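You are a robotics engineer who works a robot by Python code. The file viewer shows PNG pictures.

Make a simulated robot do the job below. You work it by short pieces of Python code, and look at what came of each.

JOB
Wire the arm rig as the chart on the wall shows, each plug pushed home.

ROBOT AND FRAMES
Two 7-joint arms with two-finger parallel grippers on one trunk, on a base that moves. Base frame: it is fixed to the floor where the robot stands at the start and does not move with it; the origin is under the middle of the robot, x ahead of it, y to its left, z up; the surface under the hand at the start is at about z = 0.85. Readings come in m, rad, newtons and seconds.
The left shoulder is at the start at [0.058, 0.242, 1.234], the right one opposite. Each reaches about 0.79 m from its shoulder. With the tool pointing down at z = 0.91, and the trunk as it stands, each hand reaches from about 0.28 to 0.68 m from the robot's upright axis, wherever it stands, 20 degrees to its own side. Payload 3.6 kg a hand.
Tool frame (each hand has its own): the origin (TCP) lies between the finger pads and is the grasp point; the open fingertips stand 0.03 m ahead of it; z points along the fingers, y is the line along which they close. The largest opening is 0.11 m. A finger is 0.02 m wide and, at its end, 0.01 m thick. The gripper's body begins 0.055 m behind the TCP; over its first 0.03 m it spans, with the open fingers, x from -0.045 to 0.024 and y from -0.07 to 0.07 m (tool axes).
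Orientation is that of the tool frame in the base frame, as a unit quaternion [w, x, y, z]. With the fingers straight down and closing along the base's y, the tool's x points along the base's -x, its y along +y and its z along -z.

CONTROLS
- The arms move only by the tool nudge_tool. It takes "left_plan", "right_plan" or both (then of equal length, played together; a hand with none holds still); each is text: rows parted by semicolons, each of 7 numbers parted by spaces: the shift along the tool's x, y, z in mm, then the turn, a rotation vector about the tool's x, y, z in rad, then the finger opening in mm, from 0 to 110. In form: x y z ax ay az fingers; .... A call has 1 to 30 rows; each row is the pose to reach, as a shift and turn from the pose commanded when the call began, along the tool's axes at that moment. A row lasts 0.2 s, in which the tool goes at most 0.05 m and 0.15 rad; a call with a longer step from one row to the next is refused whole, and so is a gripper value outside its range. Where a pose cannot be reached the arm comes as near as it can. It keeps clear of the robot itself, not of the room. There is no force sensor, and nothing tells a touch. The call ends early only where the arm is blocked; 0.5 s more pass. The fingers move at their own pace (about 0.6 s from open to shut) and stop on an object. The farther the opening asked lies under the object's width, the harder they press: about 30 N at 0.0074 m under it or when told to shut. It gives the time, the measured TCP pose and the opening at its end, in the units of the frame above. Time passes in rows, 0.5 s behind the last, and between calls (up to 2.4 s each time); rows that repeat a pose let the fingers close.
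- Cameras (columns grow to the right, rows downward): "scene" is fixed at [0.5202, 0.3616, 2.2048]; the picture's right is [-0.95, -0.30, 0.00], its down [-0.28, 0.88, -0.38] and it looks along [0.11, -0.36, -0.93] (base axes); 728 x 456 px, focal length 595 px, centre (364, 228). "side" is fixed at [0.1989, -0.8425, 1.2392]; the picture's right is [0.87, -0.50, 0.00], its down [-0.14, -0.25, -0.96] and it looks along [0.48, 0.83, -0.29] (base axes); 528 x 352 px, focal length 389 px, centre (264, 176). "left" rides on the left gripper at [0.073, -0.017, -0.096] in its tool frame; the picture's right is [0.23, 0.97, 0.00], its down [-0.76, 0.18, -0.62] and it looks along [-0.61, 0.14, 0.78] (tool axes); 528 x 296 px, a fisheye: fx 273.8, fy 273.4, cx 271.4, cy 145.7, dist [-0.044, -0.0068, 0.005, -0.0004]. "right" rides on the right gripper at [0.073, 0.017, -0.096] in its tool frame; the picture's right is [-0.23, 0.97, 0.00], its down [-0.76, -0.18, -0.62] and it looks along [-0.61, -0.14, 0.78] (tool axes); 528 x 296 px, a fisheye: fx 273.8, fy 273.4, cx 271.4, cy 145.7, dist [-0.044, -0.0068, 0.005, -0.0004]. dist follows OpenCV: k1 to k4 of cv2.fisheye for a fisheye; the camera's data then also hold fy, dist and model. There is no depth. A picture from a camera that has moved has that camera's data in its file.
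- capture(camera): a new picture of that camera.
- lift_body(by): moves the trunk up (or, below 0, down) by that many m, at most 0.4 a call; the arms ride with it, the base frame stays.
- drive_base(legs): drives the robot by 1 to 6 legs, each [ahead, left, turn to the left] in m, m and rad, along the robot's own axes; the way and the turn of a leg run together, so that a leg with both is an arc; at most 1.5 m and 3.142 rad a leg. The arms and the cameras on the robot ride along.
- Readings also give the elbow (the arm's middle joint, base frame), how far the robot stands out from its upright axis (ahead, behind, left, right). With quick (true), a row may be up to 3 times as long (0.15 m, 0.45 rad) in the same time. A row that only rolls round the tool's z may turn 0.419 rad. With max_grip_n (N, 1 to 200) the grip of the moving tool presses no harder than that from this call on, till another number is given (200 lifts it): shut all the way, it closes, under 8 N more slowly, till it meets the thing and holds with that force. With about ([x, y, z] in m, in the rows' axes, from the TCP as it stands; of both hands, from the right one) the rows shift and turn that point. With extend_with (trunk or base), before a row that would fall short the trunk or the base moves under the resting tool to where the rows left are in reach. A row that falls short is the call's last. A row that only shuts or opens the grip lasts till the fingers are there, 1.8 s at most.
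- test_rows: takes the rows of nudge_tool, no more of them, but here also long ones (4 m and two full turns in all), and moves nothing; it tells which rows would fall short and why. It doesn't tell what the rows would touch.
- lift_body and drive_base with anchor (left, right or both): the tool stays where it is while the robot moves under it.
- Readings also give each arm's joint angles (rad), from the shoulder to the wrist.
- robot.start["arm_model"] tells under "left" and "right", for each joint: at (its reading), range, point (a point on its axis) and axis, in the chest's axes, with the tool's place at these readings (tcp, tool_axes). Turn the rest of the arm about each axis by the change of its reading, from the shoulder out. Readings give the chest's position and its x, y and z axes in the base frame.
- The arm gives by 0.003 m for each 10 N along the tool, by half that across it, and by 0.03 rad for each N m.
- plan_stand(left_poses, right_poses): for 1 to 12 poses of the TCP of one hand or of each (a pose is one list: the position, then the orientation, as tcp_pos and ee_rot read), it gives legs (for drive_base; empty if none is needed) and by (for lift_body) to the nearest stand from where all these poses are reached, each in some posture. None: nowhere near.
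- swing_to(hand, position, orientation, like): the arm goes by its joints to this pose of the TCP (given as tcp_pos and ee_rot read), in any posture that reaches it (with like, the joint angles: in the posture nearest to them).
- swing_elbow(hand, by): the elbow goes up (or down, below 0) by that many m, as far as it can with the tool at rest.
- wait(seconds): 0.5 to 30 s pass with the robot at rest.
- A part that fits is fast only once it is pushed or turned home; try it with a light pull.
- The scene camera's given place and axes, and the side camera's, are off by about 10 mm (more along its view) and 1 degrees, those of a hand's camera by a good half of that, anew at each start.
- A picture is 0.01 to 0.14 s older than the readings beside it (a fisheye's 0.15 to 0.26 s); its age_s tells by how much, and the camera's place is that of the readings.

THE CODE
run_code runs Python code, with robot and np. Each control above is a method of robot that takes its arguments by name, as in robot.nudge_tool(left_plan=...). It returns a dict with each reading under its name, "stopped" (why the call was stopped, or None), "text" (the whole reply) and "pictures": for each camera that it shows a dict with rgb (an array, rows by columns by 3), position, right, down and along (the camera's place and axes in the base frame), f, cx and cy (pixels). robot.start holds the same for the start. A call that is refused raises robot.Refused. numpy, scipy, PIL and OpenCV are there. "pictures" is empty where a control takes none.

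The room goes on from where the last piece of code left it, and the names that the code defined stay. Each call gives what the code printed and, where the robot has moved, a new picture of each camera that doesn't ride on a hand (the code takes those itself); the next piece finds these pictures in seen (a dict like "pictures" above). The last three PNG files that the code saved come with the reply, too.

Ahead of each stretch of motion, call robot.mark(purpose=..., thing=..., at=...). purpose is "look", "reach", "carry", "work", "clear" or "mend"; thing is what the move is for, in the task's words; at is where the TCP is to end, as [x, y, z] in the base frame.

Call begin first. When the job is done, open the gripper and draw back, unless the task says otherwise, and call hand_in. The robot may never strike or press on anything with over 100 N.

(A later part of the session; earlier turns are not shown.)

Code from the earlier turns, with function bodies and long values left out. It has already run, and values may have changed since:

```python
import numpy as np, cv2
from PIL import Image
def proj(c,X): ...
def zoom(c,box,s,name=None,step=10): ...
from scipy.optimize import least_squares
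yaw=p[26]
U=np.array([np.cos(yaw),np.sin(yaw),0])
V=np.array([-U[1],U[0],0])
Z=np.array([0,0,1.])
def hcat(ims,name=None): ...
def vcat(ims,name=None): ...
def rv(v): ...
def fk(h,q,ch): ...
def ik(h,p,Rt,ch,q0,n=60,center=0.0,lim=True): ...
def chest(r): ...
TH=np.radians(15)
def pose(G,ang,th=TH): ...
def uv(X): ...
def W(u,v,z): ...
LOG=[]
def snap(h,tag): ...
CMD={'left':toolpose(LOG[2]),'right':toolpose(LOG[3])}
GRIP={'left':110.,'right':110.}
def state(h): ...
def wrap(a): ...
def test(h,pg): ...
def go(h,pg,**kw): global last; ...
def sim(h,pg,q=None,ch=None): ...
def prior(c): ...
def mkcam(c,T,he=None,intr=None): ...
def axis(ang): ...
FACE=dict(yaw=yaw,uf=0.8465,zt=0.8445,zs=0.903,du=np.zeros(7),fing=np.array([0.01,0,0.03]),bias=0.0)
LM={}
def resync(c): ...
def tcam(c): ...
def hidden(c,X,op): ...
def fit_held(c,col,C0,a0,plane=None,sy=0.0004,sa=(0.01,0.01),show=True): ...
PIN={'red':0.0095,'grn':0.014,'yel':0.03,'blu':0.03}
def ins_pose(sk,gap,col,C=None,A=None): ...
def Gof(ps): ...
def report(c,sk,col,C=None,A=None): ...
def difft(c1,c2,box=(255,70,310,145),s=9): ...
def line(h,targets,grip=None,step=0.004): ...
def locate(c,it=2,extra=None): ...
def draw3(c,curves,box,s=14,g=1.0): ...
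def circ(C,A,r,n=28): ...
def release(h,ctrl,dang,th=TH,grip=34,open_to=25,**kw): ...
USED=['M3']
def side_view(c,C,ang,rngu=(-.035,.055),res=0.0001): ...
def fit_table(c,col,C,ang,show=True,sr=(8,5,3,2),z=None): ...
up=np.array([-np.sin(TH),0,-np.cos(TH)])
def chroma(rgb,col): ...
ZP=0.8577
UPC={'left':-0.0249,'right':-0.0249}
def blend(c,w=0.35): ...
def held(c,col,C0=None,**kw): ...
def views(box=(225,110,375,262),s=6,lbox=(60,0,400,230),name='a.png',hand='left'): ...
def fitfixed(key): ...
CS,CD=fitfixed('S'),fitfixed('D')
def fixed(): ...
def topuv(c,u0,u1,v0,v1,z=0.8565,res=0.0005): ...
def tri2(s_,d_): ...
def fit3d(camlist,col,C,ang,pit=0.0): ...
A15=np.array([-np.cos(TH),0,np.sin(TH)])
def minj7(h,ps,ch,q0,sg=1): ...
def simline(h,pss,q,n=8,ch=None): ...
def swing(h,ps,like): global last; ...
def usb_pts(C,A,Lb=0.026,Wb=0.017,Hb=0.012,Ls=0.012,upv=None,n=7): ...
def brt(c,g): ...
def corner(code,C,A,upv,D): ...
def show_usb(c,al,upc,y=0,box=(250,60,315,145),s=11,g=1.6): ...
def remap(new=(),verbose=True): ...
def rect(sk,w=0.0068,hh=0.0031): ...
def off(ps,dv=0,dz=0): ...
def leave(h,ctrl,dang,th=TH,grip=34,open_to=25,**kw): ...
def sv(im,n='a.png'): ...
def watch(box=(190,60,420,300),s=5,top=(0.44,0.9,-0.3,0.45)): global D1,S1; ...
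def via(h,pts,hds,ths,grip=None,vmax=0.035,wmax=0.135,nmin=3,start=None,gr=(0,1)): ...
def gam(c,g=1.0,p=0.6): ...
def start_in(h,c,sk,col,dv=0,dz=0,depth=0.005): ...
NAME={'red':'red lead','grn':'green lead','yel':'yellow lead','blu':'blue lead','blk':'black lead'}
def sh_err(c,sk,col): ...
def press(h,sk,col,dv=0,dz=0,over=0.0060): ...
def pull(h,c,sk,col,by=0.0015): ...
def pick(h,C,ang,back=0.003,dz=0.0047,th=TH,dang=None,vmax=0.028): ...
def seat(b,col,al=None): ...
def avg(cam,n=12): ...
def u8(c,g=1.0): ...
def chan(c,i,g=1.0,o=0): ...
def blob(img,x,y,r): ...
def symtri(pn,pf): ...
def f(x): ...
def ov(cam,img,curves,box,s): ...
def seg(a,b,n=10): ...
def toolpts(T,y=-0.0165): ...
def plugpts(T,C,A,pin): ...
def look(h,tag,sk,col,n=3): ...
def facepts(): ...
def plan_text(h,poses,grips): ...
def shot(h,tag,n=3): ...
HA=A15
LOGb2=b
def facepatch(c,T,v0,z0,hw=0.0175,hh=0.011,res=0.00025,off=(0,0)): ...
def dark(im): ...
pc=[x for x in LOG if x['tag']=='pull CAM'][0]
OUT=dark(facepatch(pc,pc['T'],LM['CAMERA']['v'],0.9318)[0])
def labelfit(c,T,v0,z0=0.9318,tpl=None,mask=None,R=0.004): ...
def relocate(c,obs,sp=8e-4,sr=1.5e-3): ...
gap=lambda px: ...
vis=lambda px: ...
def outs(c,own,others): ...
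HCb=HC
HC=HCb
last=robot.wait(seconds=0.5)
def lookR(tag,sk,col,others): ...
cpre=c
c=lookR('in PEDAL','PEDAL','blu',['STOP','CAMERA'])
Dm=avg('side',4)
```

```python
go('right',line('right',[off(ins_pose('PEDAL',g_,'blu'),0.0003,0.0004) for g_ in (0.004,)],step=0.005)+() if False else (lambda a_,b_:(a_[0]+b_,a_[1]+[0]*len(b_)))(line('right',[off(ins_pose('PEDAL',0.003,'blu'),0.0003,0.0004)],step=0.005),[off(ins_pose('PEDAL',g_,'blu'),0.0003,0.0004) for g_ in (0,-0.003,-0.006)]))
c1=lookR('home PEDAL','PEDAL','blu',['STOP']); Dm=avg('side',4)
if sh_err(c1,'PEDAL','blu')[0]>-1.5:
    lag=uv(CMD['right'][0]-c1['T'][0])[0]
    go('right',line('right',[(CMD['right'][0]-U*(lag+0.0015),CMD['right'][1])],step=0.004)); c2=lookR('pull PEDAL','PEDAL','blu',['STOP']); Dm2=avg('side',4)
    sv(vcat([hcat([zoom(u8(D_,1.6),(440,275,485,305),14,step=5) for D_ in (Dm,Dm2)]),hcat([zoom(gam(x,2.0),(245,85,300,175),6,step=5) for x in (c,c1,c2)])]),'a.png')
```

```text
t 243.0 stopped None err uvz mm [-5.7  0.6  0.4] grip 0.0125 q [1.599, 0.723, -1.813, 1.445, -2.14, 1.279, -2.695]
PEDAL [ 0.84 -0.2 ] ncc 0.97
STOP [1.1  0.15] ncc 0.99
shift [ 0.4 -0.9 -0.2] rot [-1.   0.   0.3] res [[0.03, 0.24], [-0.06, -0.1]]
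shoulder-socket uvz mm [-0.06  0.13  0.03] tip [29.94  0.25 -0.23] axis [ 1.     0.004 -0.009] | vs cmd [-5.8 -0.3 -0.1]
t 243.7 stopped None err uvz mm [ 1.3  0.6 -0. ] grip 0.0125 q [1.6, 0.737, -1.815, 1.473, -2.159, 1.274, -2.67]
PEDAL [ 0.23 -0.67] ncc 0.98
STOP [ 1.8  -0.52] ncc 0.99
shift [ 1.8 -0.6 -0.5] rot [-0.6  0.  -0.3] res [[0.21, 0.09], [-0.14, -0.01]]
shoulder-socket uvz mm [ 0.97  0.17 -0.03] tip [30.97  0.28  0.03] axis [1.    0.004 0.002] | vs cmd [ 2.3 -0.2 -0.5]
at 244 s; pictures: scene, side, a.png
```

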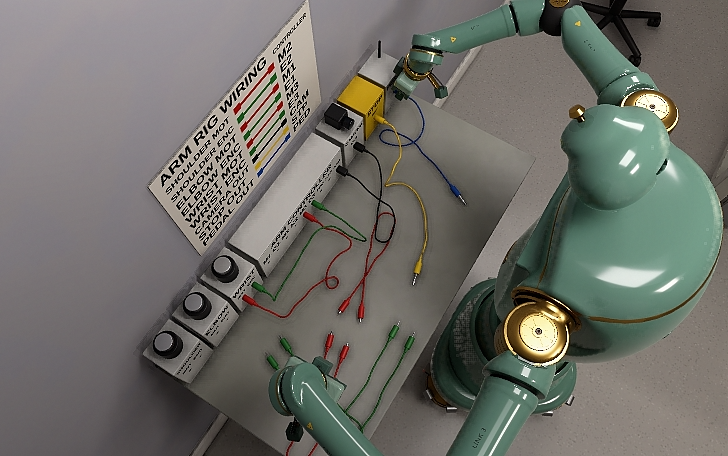

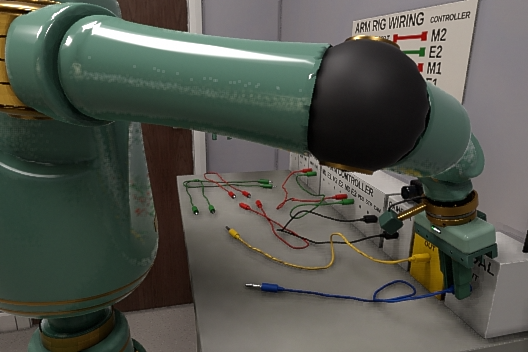

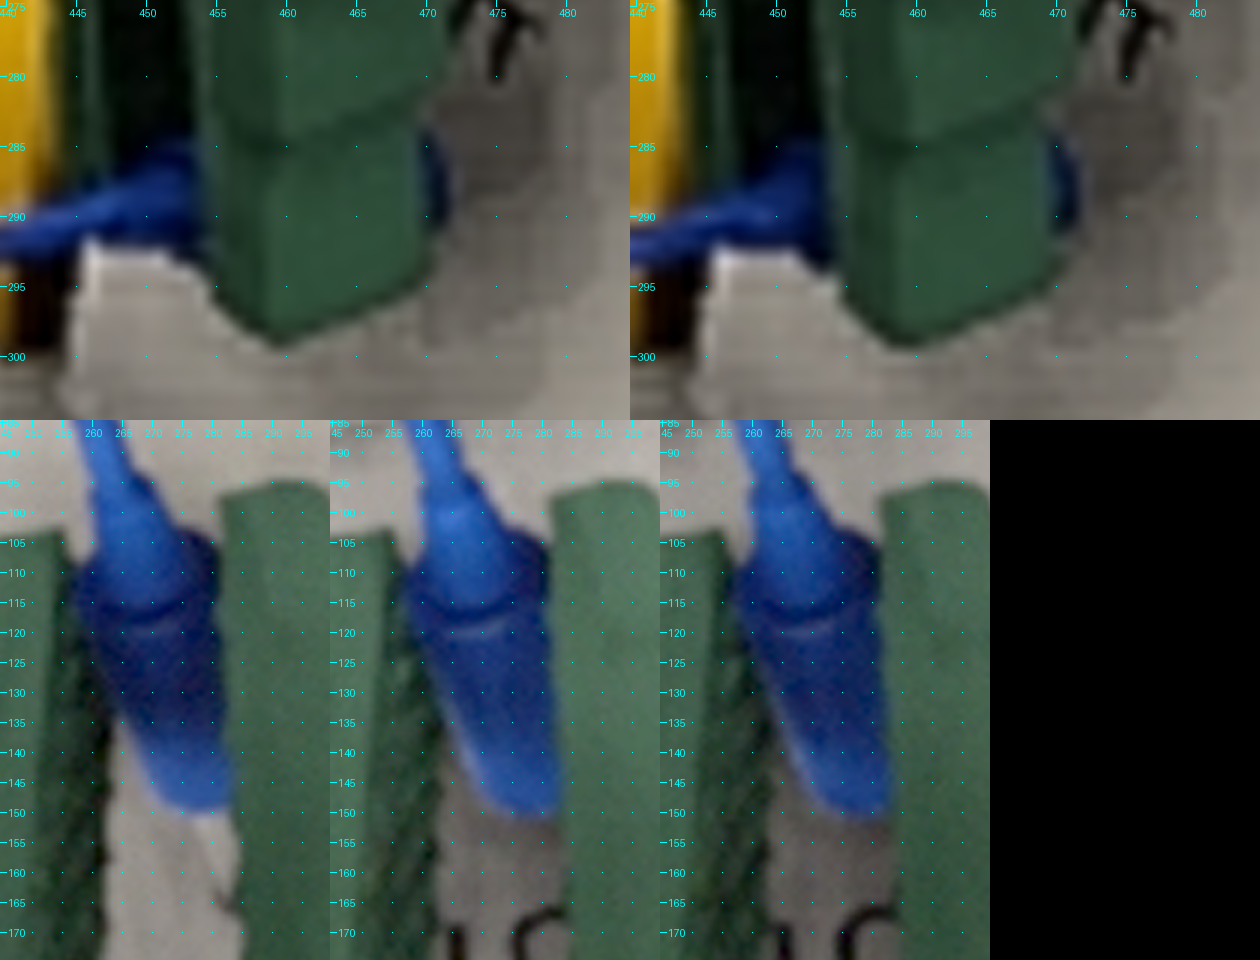

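```python
USED.append('PEDAL')
S1,D1=fixed(); sv(topuv(S1,0.48,0.86,-0.39,0.12,res=0.0004),'a.png')
Cy=W(0.547,0.036,ZP); angy=yaw+np.radians(106)
pg=leave('right',[W(0.73,-0.31,1.07),W(0.65,-0.22,1.09)],0,TH,34)
print(len(pg[0])); qa=sim('right',pg); test('right',pg)
ch=chest(last)
tg=pose(W(0.555,0.01,1.0),angy,TH)
qb,e,el=ik('right',*tg,ch,[1.6,0.2,-1.6,1.8,2.0,-1.5,0.0],center=0.2); print(qb.round(2),e)
for s_ in np.linspace(0,1,11):
    x,Rm,A_,Pn=fk('right',qa+(qb-qa)*s_,ch); print(uv(x+Rm[:,2]*0.03).round(2),uv(x+Rm@[0.073,0.017,-0.096]).round(2))
simline('right',[pose(Cy,angy,TH),pose(W(0.65,0.0,1.0),yaw+0.8,TH),ins_pose('STP',0.037,'yel'),ins_pose('STP',-0.006,'yel'),pose(W(0.65,-0.1,1.0),yaw+1.4,TH),pose(W(0.553,-0.185,0.856),yaw+np.radians(160),TH),pose(W(0.66,-0.15,1.15),yaw+1.4,TH),ins_pose('PED',0.037,'blu'),ins_pose('PED',-0.006,'blu')],qb)
```

```text
13
sim end q [ 2.11  0.73 -1.81  2.2  -2.05  1.67 -2.19] min margin 0.31 err 0.0000 elbow [ 0.52 -0.5   1.33]
13 rows: every row is in reach
[ 1.68  0.15 -1.65  1.94  1.99 -1.47  0.36] 1.500816419189165e-16
[ 0.65 -0.22  1.09] [ 0.55 -0.2   1.19]
[ 0.6  -0.14  1.08] [ 0.53 -0.15  1.21]
[ 0.55 -0.07  1.1 ] [ 0.52 -0.1   1.24]
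[ 0.52 -0.    1.15] [ 0.54 -0.06  1.28]
[0.53 0.05 1.19] [ 0.59 -0.04  1.3 ]
[0.57 0.08 1.22] [ 0.64 -0.03  1.29]
[0.62 0.1  1.2 ] [ 0.68 -0.03  1.25]
[0.65 0.1  1.16] [ 0.69 -0.04  1.19]
[0.65 0.08 1.09] [ 0.66 -0.06  1.14]
[0.61 0.05 1.03] [ 0.62 -0.08  1.1 ]
[0.55 0.01 1.  ] [ 0.57 -0.09  1.1 ]
[0.55 0.04 0.86] [ 1.36  0.05 -1.8   1.73  1.62 -1.33  0.27] e 0.0000 el [ 0.59 -0.3   1.13]
[0.65 0.   1.  ] [ 1.75  0.14 -1.72  1.79  1.84 -1.49  1.32] e 0.0000 el [ 0.6  -0.33  1.25]
[ 0.78 -0.03  0.91] [ 1.58 -0.02 -1.82  1.17  1.73 -1.44  1.7 ] e 0.0000 el [ 0.6  -0.28  1.19]
[ 0.82 -0.03  0.91] [ 1.51 -0.11 -1.7   0.88  1.7  -1.48  1.49] e 0.0000 el [ 0.59 -0.25  1.18]
[ 0.65 -0.1   1.  ] [ 1.59  0.51 -1.55  1.96  1.95 -1.58  0.52] e 0.0000 el [ 0.58 -0.44  1.21]
[ 0.55 -0.18  0.86] [ 1.19  0.66 -1.57  2.01  1.88 -1.72 -0.92] e 0.0000 el [ 0.53 -0.48  1.11]
[ 0.66 -0.15  1.15] [ 1.98  0.63 -1.52  1.9   2.43 -1.74  0.44] e 0.0000 el [ 0.55 -0.47  1.31]
[0.78 0.01 0.91] [ 1.61 -0.16 -1.89  1.02  1.81 -1.39  1.66] e 0.0000 el [ 0.59 -0.23  1.2 ]
[0.82 0.01 0.91] [ 1.49 -0.27 -1.7   0.65  1.72 -1.46  1.42] e 0.0000 el [ 0.58 -0.2   1.17]
at 244 s; pictures: scene, side, a.png
```

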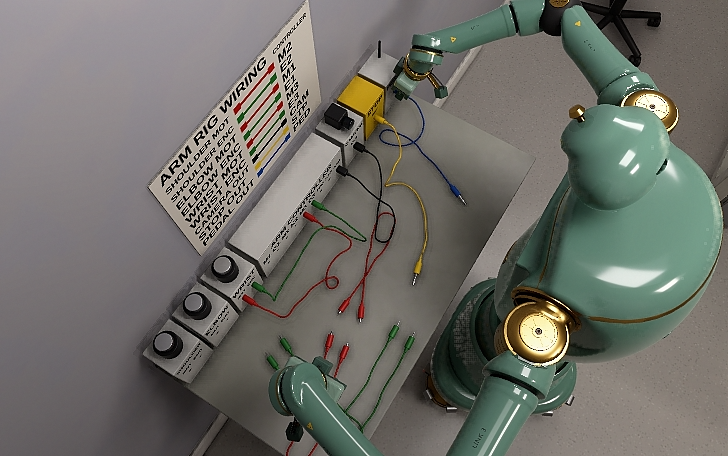

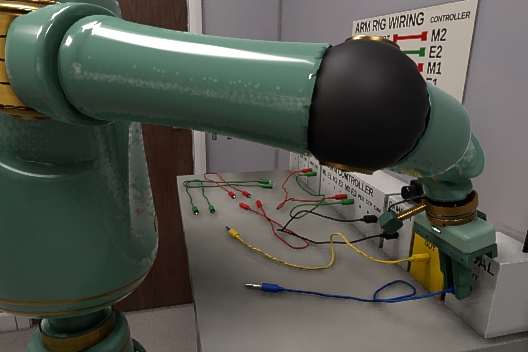

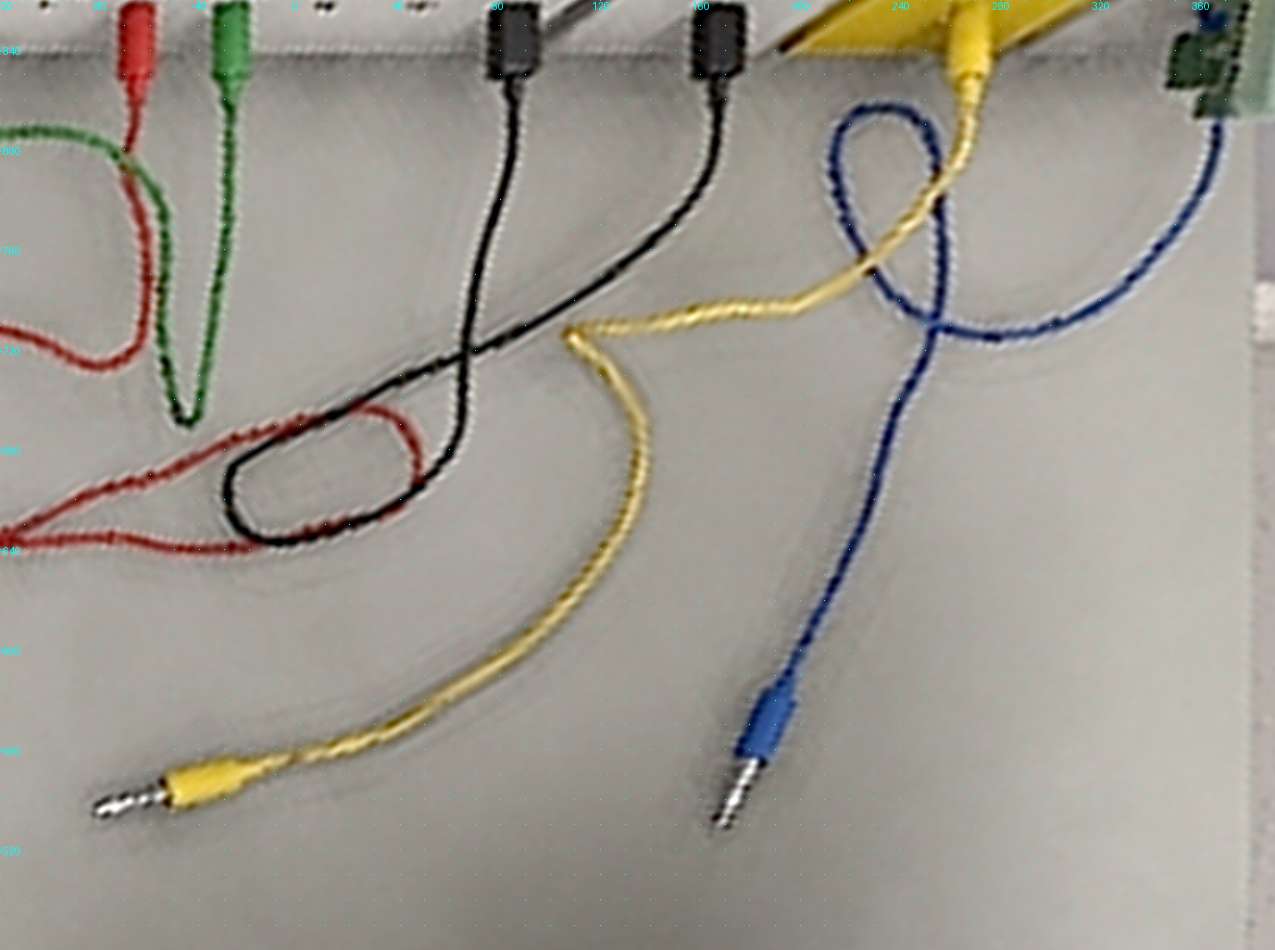

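```python
robot.mark(purpose='clear',thing='blue lead plug at PEDAL OUT',at=[float(x) for x in pg[0][-1][0]])
go('right',pg)
robot.mark(purpose='reach',thing='yellow lead plug for STP',at=[float(x) for x in Cy])
swing('right',pose(W(0.555,0.01,0.985),angy,TH),qb)
c=shot('right','way y1',1)
sv(Image.fromarray(gam(c,1.2,0.8)['rgb']).resize((1056,592),Image.BICUBIC),'c.png')
Cy2,angy2,im=fit_table(c,'yel',Cy,angy,z=ZP); sv(im,'a.png')
```

```text
t 247.0 stopped None err uvz mm [-0.8 -3.  -0.8] grip 0.0338 q [2.014, 0.759, -1.681, 2.211, -2.129, 1.798, -2.253]
swing 252.0 None [-0.4 -0.9 -0.6] [1.669, 0.159, -1.676, 1.941, 1.948, -1.433, 0.34]
located on ['M1', 'E1', 'M2', 'E2', 'lE2', 'lM3', 't3', 't4'] max res 0.16 shift [-0.2  0.7  1.9]
plug uv [0.5463 0.0401 0.8577] heading 104.8 moved [-0.7  4.1  0. ] n 35 rms 0.48
at 252 s; pictures: scene, side, c.png, a.png
```

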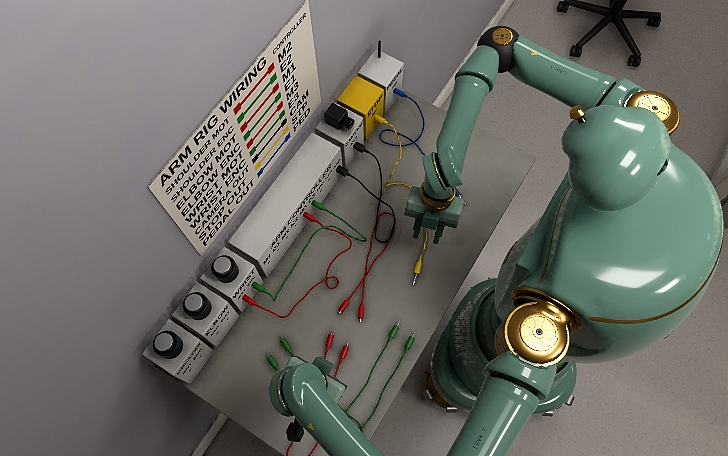

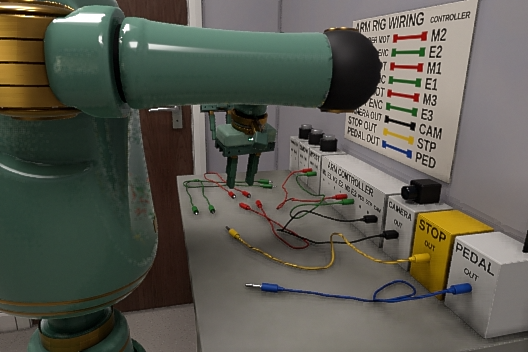

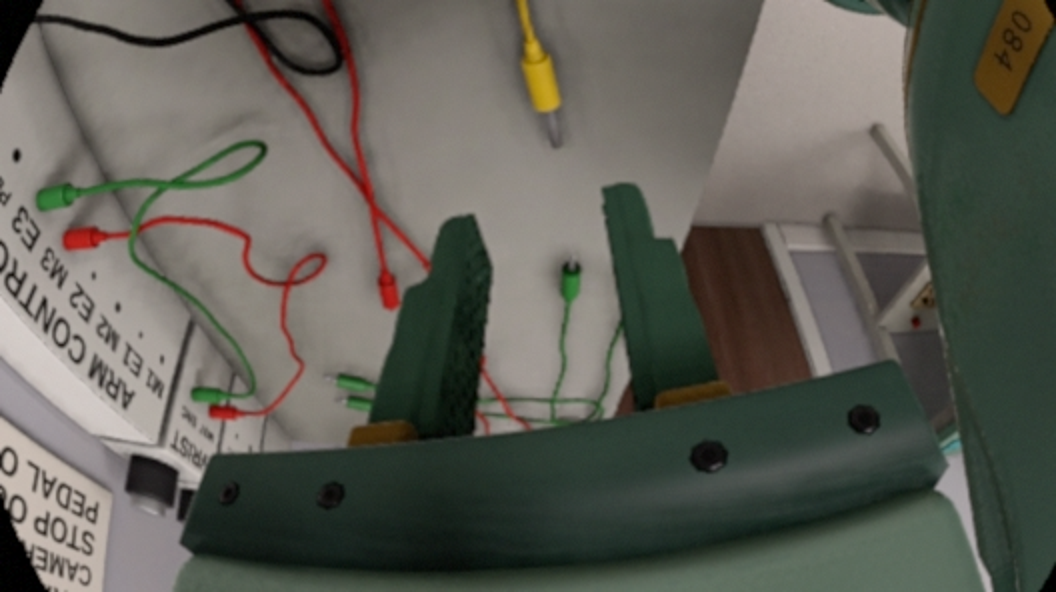

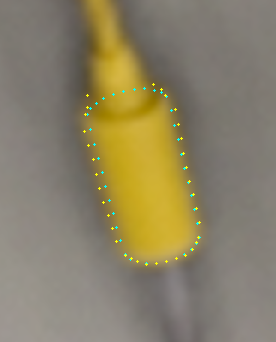

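```python
blend(c); resync(c); pick('right',Cy2-V*0.001,angy2,dz=0.0040,back=0.002)
b=shot('right','grip y1',1); print(b['tcp'][2],prior(b)[0][2])
HC_,HA_,im=seat(b,'yel')
sv(hcat([zoom(gam(x,1.6),(245,85,300,175),7,step=5) for x in (LOG[15],LOGb2,b)]),'b.png')
```

```text
shift [  -7.6   27.2 -130.9] turn -1.3
t 254.3 stopped None err uvz mm [ 0.1 -1.5  2.1] grip 0.0125 q [1.398, 0.045, -1.834, 1.738, 1.62, -1.297, 0.293]
located on ['M1', 'E1', 'lE1', 'M2', 't6'] max res 0.21 shift [-0.2 -0.5 -0.1]
0.8822 0.8819517205834482
0.008 held C [-4.02 -0.39 26.83] yaw/pitch [ 0.007 -0.013] n 17 rms 0.35 along 10.82 
0.0105 held C [-4.02 -0.39 26.83] yaw/pitch [ 0.007 -0.013] n 17 rms 0.35 along 10.83 
0.013 held C [-4.03 -0.39 26.83] yaw/pitch [ 0.007 -0.013] n 17 rms 0.35 along 10.84
at 254 s; pictures: scene, side, b.png
```

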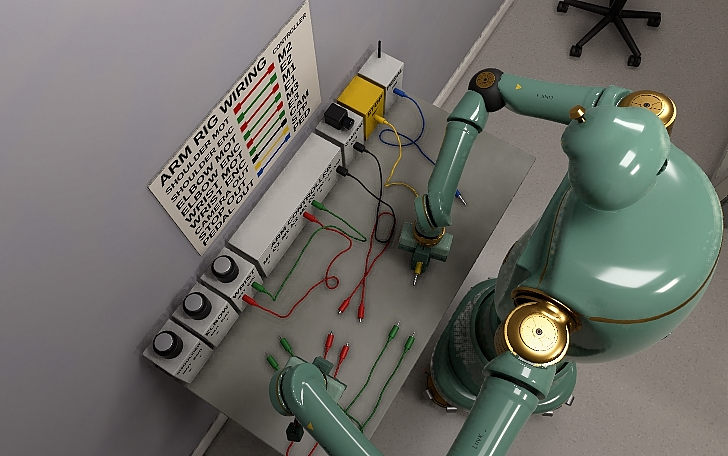

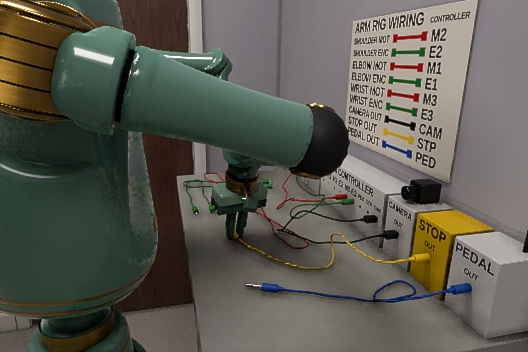

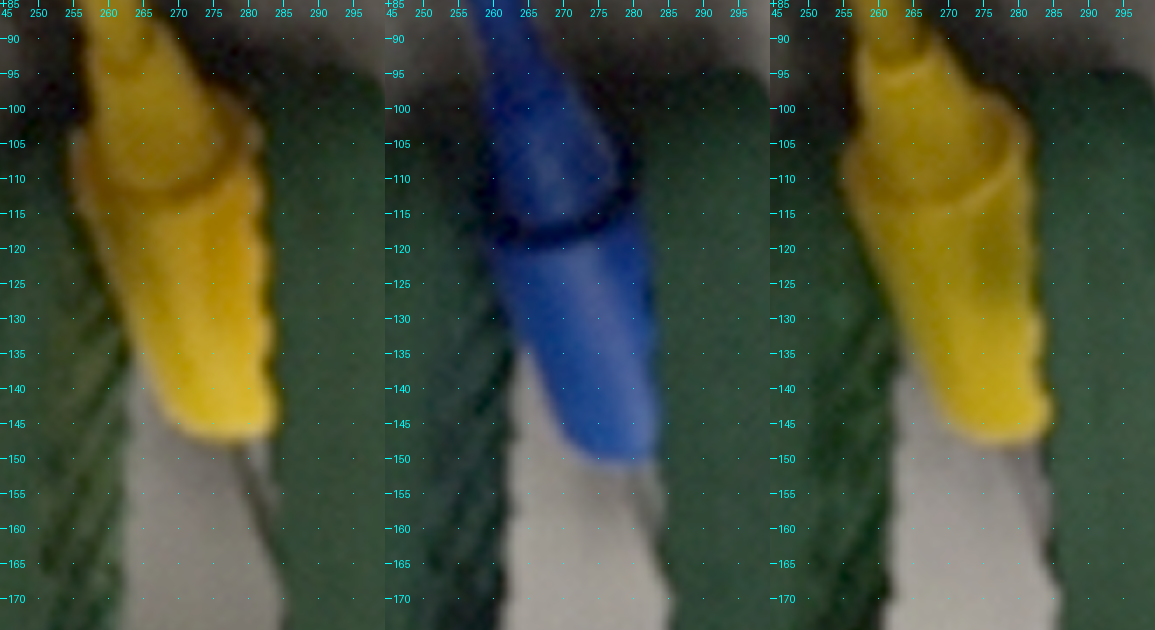

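```python
HA=A15; HC=A15*0.0110+up*UPC['right']; LOGy1=b
def carry(h,sk,col,pts,turn,fr,ths=None,**kw):
    """via pts, then a short straight run-in to 7 mm before the socket"""
    ps=ins_pose(sk,PIN[col]+0.007,col); p1=(ps[0]-U*0.006,ps[1])
    pg=via(h,list(pts)+[Gof(p1)],turn*np.array(list(fr)+[1]),(ths or [TH]*len(pts))+[TH],**kw)
    pg=(pg[0]+[(ps[0]-U*0.002,ps[1]),ps],pg[1]+[pg[1][-1]]*2)
    print(len(pg[0]),'rows; lowest',round(min(Gof(p)[2] for p in pg[0]),3)); sim(h,pg); test(h,(pg[0][:30],pg[1][:30]))
    robot.mark(purpose='carry',thing=NAME[col]+' plug to '+FULL.get(sk,sk),at=[float(x) for x in ps[0]])
    return pg
FULL={'SM':'SHOULDER MOT','SE':'SHOULDER ENC','EM':'ELBOW MOT','EE':'ELBOW ENC'}
G0,a0,t0=state('right')
pg=carry('right','STP','yel',[W(0.56,0.04,0.92),W(0.64,0.015,1.0),W(0.74,-0.018,0.965)],wrap(yaw-a0),[0.1,0.6,0.97])
go('right',pg)
c=look('right','pre STP','STP','yel',1); print('prior',(uv(prior(c)[0]-CMD['right'][0])*1e3).round(1))
sv(Image.fromarray(gam(c,1.2,0.8)['rgb']).resize((1056,592),Image.BICUBIC),'c.png')
sv(hcat([zoom(gam(x,1.8),(245,85,300,175),7,step=5) for x in (b,c)]),'b.png')
```

```text
20 rows; lowest 0.863
sim end q [ 1.6  -0.03 -1.85  1.16  1.76 -1.42  1.68] min margin 0.37 err 0.0000 elbow [ 0.6  -0.27  1.2 ]
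20 rows: every row is in reach
t 258.7 stopped None err uvz mm [ 0.3 -0.8  1.6] grip 0.0125 q [1.651, -0.054, -1.929, 1.145, 1.812, -1.361, 1.669]
located on ['M2', 'lM2', 'E2', 'lE2', 'PED', 'lSTOP', 't4'] max res 0.30 shift [ 0.1 -0.3 -0.4]
shoulder-socket uvz mm [-36.25  -0.5    1.1 ] tip [-6.25 -0.47  1.11] axis [1.    0.001 0.001] | vs cmd [ 0.7 -0.4  1.1]
prior [ 0.6 -0.   1.5]
at 259 s; pictures: scene, side, c.png, b.png
```

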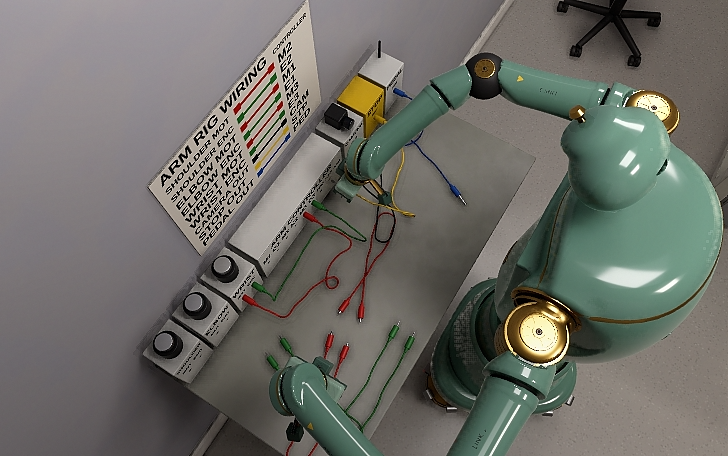

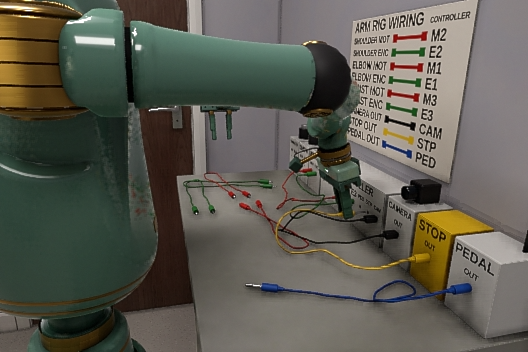

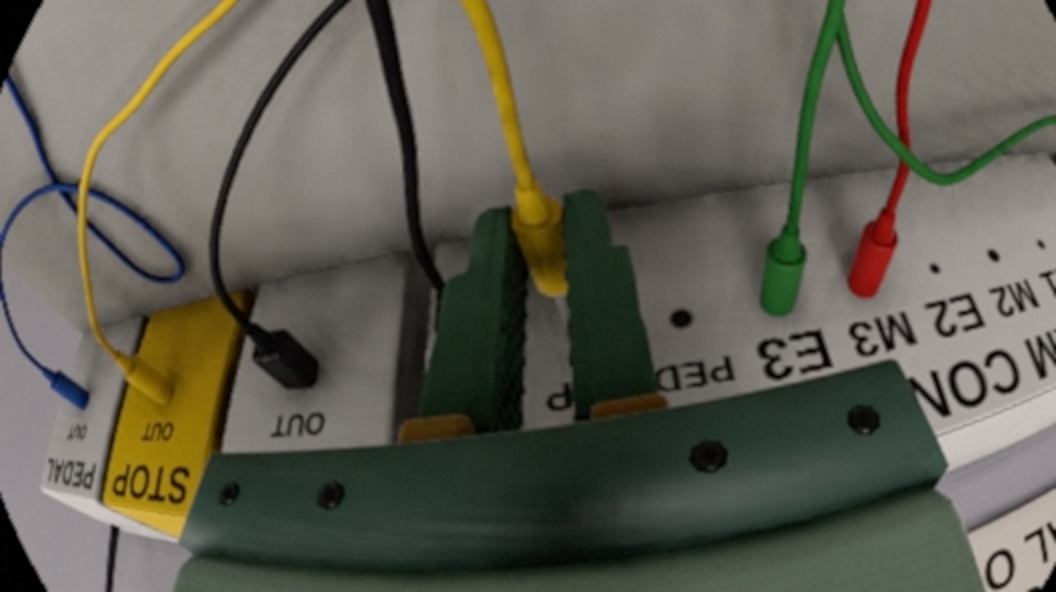

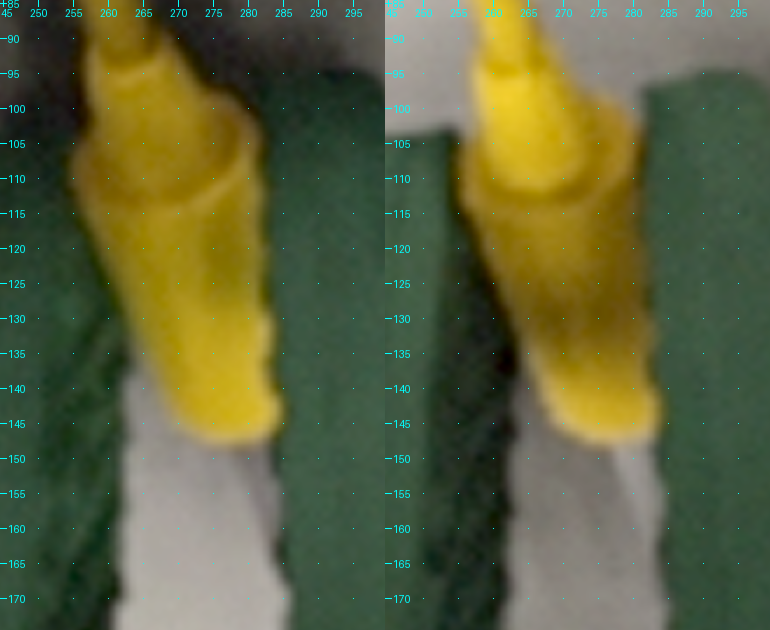

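```python
def look(h,tag,sk,col,n=1):
    c=snap(h,tag); c['used']=list(USED); locate(c); report(c,sk,col); return c
def press(h,sk,col,dv=0,dz=0,over=0.0060):
    g0=-uv(CMD[h][0]-ins_pose(sk,0,col)[0])[0]; gaps=[]
    if g0>0.009: n=int(np.ceil((g0-0.003)/0.005)); gaps=list(np.linspace(g0,0.003,n+1)[1:]); g0=0.003
    n=int(np.ceil((g0+over)/0.0032)); gaps+=list(np.linspace(g0,-over,n+1)[1:])
    go(h,([off(ins_pose(sk,g_,col),dv,dz) for g_ in gaps],[GRIP[h]]*len(gaps))); return look(h,'home '+sk,sk,col)
cpre=c; c=start_in('right',c,'STP','yel',dv=0.0002,dz=0.0002,depth=0.0065)
sv(hcat([zoom(gam(x,2.0),(245,85,300,175),7,step=5) for x in (cpre,c)]),'a.png')
```

```text
t 260.0 stopped None err uvz mm [-0.5 -0.  -0.7] grip 0.0125 q [1.63, -0.072, -1.909, 1.063, 1.824, -1.36, 1.604]
located on ['M2', 'E2', 'lE2', 'lM3', 'lE3', 'PED', 'lSTOP', 't4'] max res 0.25 shift [-0.6 -0.7  0.6]
shoulder-socket uvz mm [-24.82  -0.18   0.11] tip [ 5.19 -0.16 -0.02] axis [ 1.     0.001 -0.004] | vs cmd [-1.2 -0.4  0. ]
at 260 s; pictures: scene, side, a.png
```

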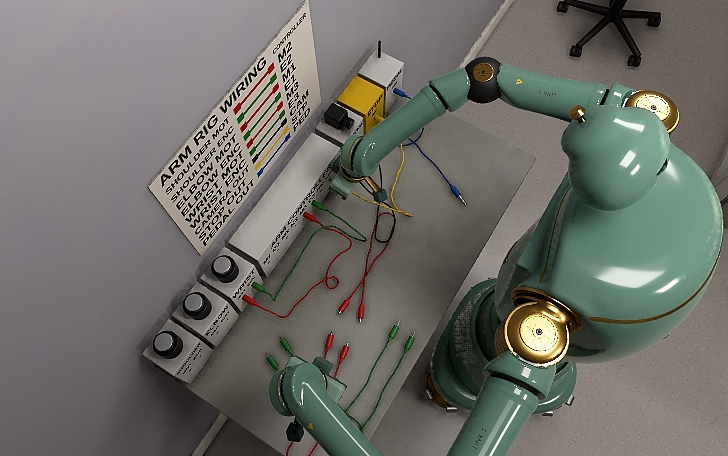

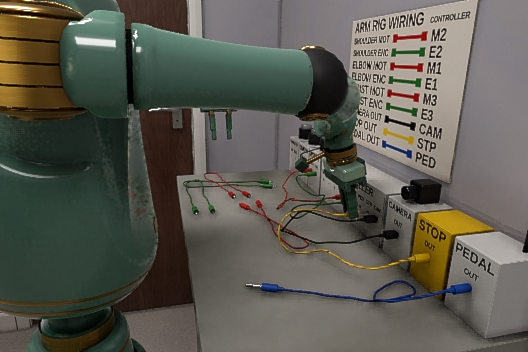

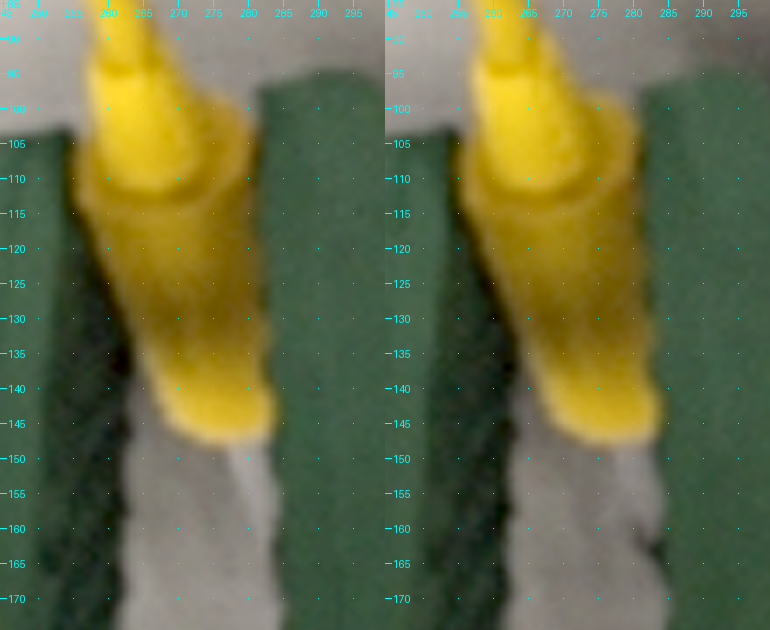

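```python
c1=press('right','STP','yel',0.0001,0.0001)
if sh_err(c1,'STP','yel')[0]>-1.0:
    c2=pull('right',c1,'STP','yel')
    sv(hcat([zoom(gam(x,2.0),(245,85,300,175),7,step=5) for x in (c,c1,c2)]),'a.png')
S1,D1=fixed(); sv(topuv(S1,0.48,0.86,-0.39,0.12,res=0.0004),'b.png')
```

```text
t 261.9 stopped None err uvz mm [-5.8 -0.3  0. ] grip 0.0124 q [1.588, -0.133, -1.871, 0.862, 1.852, -1.379, 1.464]
located on ['M2', 'E2', 'lE2', 'lM3', 'lE3', 'PED', 't3'] max res 0.35 shift [ 0.5 -0.2  0.3]
shoulder-socket uvz mm [-0.18  0.17  0.25] tip [29.82  0.05  0.01] axis [ 1.    -0.004 -0.008] | vs cmd [-6.   0.2  0.4]
t 262.7 stopped None err uvz mm [ 1.3 -0.4 -0.3] grip 0.0124 q [1.597, -0.115, -1.878, 0.908, 1.833, -1.368, 1.494]
located on ['M2', 'E2', 'lE2', 'lM3', 'lE3', 'PED', 't3'] max res 0.29 shift [ 0.3 -0.4 -0.1]
shoulder-socket uvz mm [-0.1   0.13  0.2 ] tip [29.9   0.06  0.27] axis [ 1.    -0.002  0.002] | vs cmd [1.3 0.1 0. ]
at 263 s; pictures: scene, side, a.png, b.png
```

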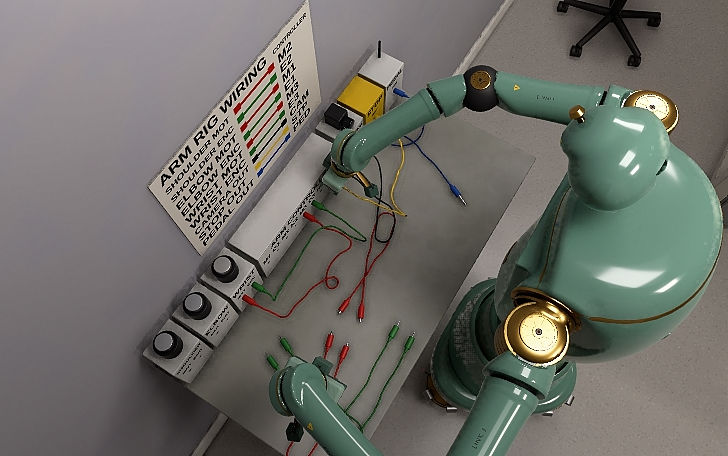

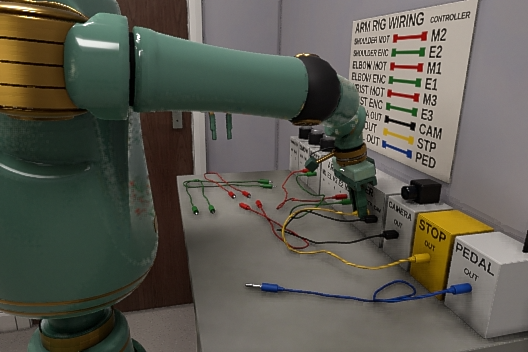

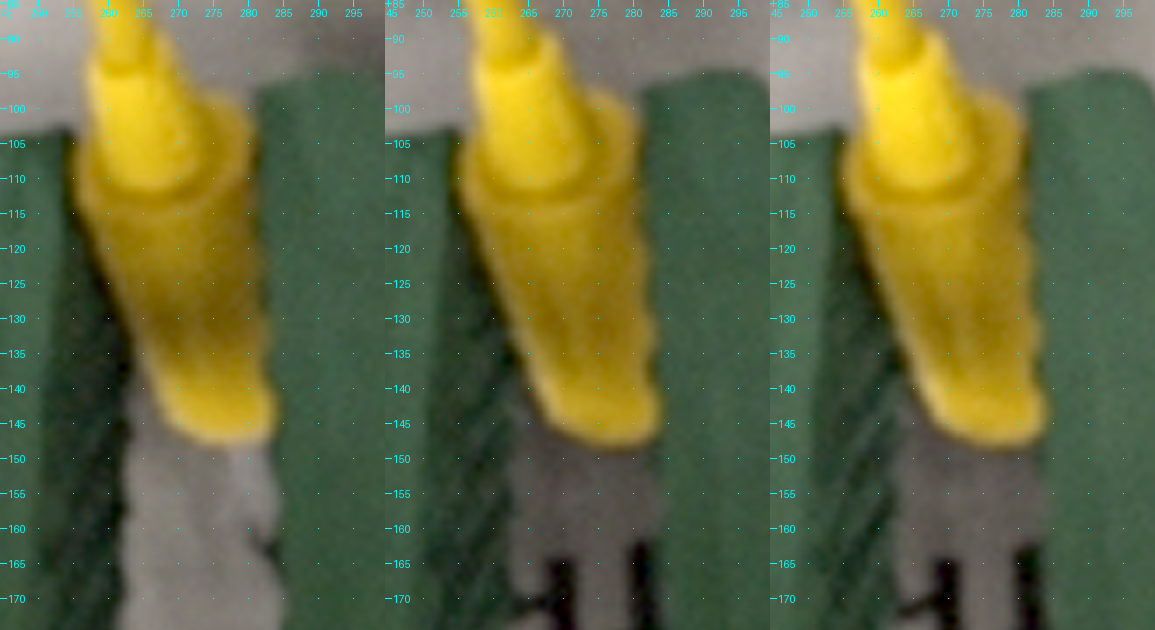

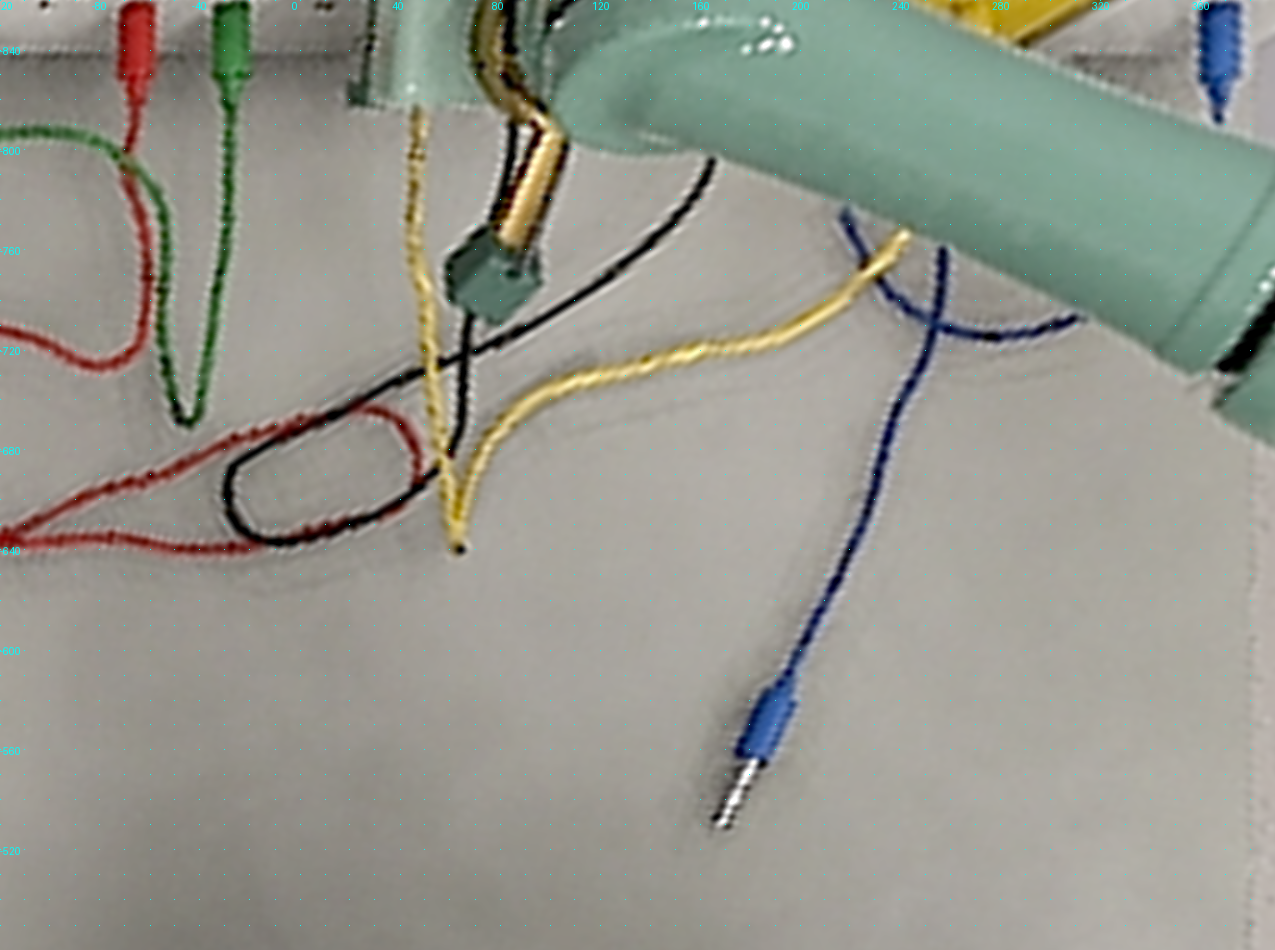

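```python
USED.append('STP')
Cb=W(0.5705,-0.187,ZP); angb=yaw+np.radians(157)
G0,a0,t0=state('right'); dang=(angb-a0)%(2*np.pi)
Gh=np.array([Cb[0],Cb[1],0.925])-axis(angb)*0.003
pg=leave('right',[W(0.72,-0.06,1.07),Gh+Z*0.10,Gh],dang,TH,34,rot=(0.12,0.97),wmax=0.145)
print(len(pg[0])); sim('right',pg); test('right',(pg[0][:30],pg[1][:30])); print(np.array([uv(Gof(p)) for p in pg[0][::3]]).round(3))
robot.mark(purpose='reach',thing='blue lead plug for PED',at=[float(x) for x in Cb])
go('right',pg)
c=shot('right','hover b1',1)
Cb2,angb2,im=fit_table(c,'blu',Cb,angb,z=ZP); sv(im,'a.png')
```

```text
26
sim end q [ 1.32  0.68 -1.48  2.05  2.11 -1.85 -0.8 ] min margin 0.28 err 0.0000 elbow [ 0.54 -0.49  1.14]
26 rows: every row is in reach
[[ 0.822 -0.026  0.909]
 [ 0.811 -0.028  0.941]
 [ 0.769 -0.046  0.994]
 [ 0.738 -0.065  1.013]
 [ 0.703 -0.088  1.022]
 [ 0.666 -0.114  1.021]
 [ 0.631 -0.141  1.01 ]
 [ 0.6   -0.165  0.989]
 [ 0.574 -0.188  0.933]]
t 268.5 stopped None err uvz mm [ 0.6  1.3 -0.6] grip 0.0338 q [1.365, 0.682, -1.538, 2.044, 2.098, -1.791, -0.831]
plug uv [ 0.571  -0.1857  0.8577] heading 154.7 moved [0.5 1.3 0. ] n 36 rms 0.33
at 269 s; pictures: scene, side, a.png
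```

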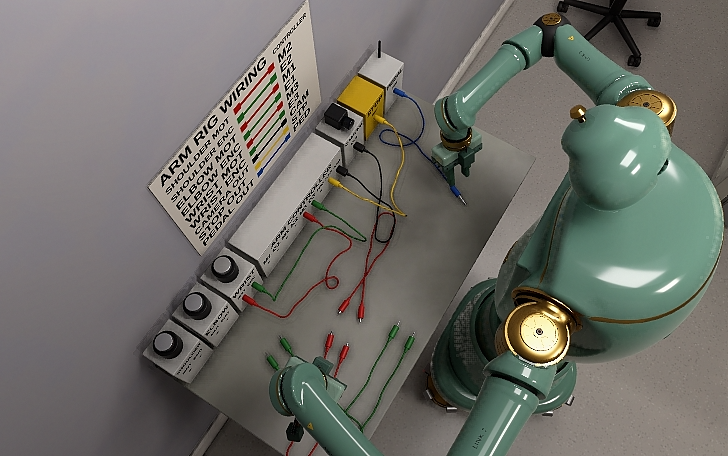

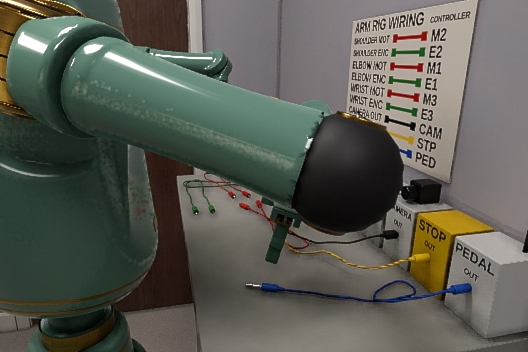

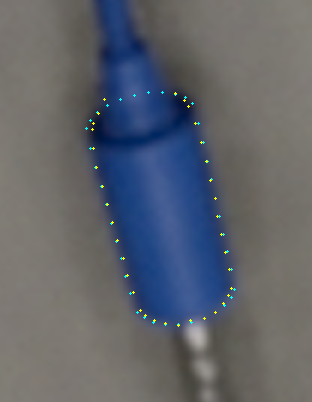

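```python
blend(c); resync(c); pick('right',Cb2,angb2,dz=0.0040,back=0.0015,vmax=0.022)
b=shot('right','grip b1',1); print(b['tcp'][2],prior(b)[0][2])
HC_,HA_,im=seat(b,'blu'); LOGb1=b
sv(hcat([zoom(gam(x,1.6),(245,85,300,175),7,step=5) for x in (LOGy1,LOGb2,b)]),'c.png')
assert 0.011<b['grip']<0.014
G0,a0,t0=state('right')
pg=via('right',[W(0.555,-0.172,0.91),W(0.545,-0.125,1.0),W(0.585,-0.04,1.09)],np.radians([-3,-20,-60]),[TH]*3,vmax=0.03)
print(len(pg[0])); sim('right',pg); test('right',pg)
robot.mark(purpose='carry',thing='blue lead plug to PED',at=[float(x) for x in ins_pose('PED',0.037,'blu')[0]])
go('right',pg); watch(box=(220,130,500,340),s=4,top=(0.44,0.9,-0.4,0.2))
```

```text
shift [ -0.6   0.8 -70.4] turn -2.0
t 270.7 stopped None err uvz mm [ 0.6 -2.5  1.1] grip 0.0124 q [1.204, 0.663, -1.557, 1.951, 1.892, -1.695, -0.909]
0.8812 0.8809605588001495
0.008 held C [-5.18 -0.47 27.15] yaw/pitch [ 0.002 -0.005] n 12 rms 0.25 along 12.03 
0.0105 held C [-5.22 -0.47 27.16] yaw/pitch [ 0.002 -0.005] n 12 rms 0.26 along 12.08 
0.013 held C [-5.13 -0.51 27.13] yaw/pitch [ 0.006 -0.007] n 12 rms 0.28 along 11.98 
13
sim end q [ 1.87  0.33 -1.54  1.99  2.24 -1.57  0.47] min margin 0.34 err 0.0000 elbow [ 0.59 -0.39  1.29]
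13 rows: every row is in reach
t 273.6 stopped None err uvz mm [-1.3 -0.5 -0.8] grip 0.0124 q [1.89, 0.335, -1.555, 2.0, 2.234, -1.552, 0.473]
at 274 s; pictures: scene, side, c.png, b.png, a.png
```

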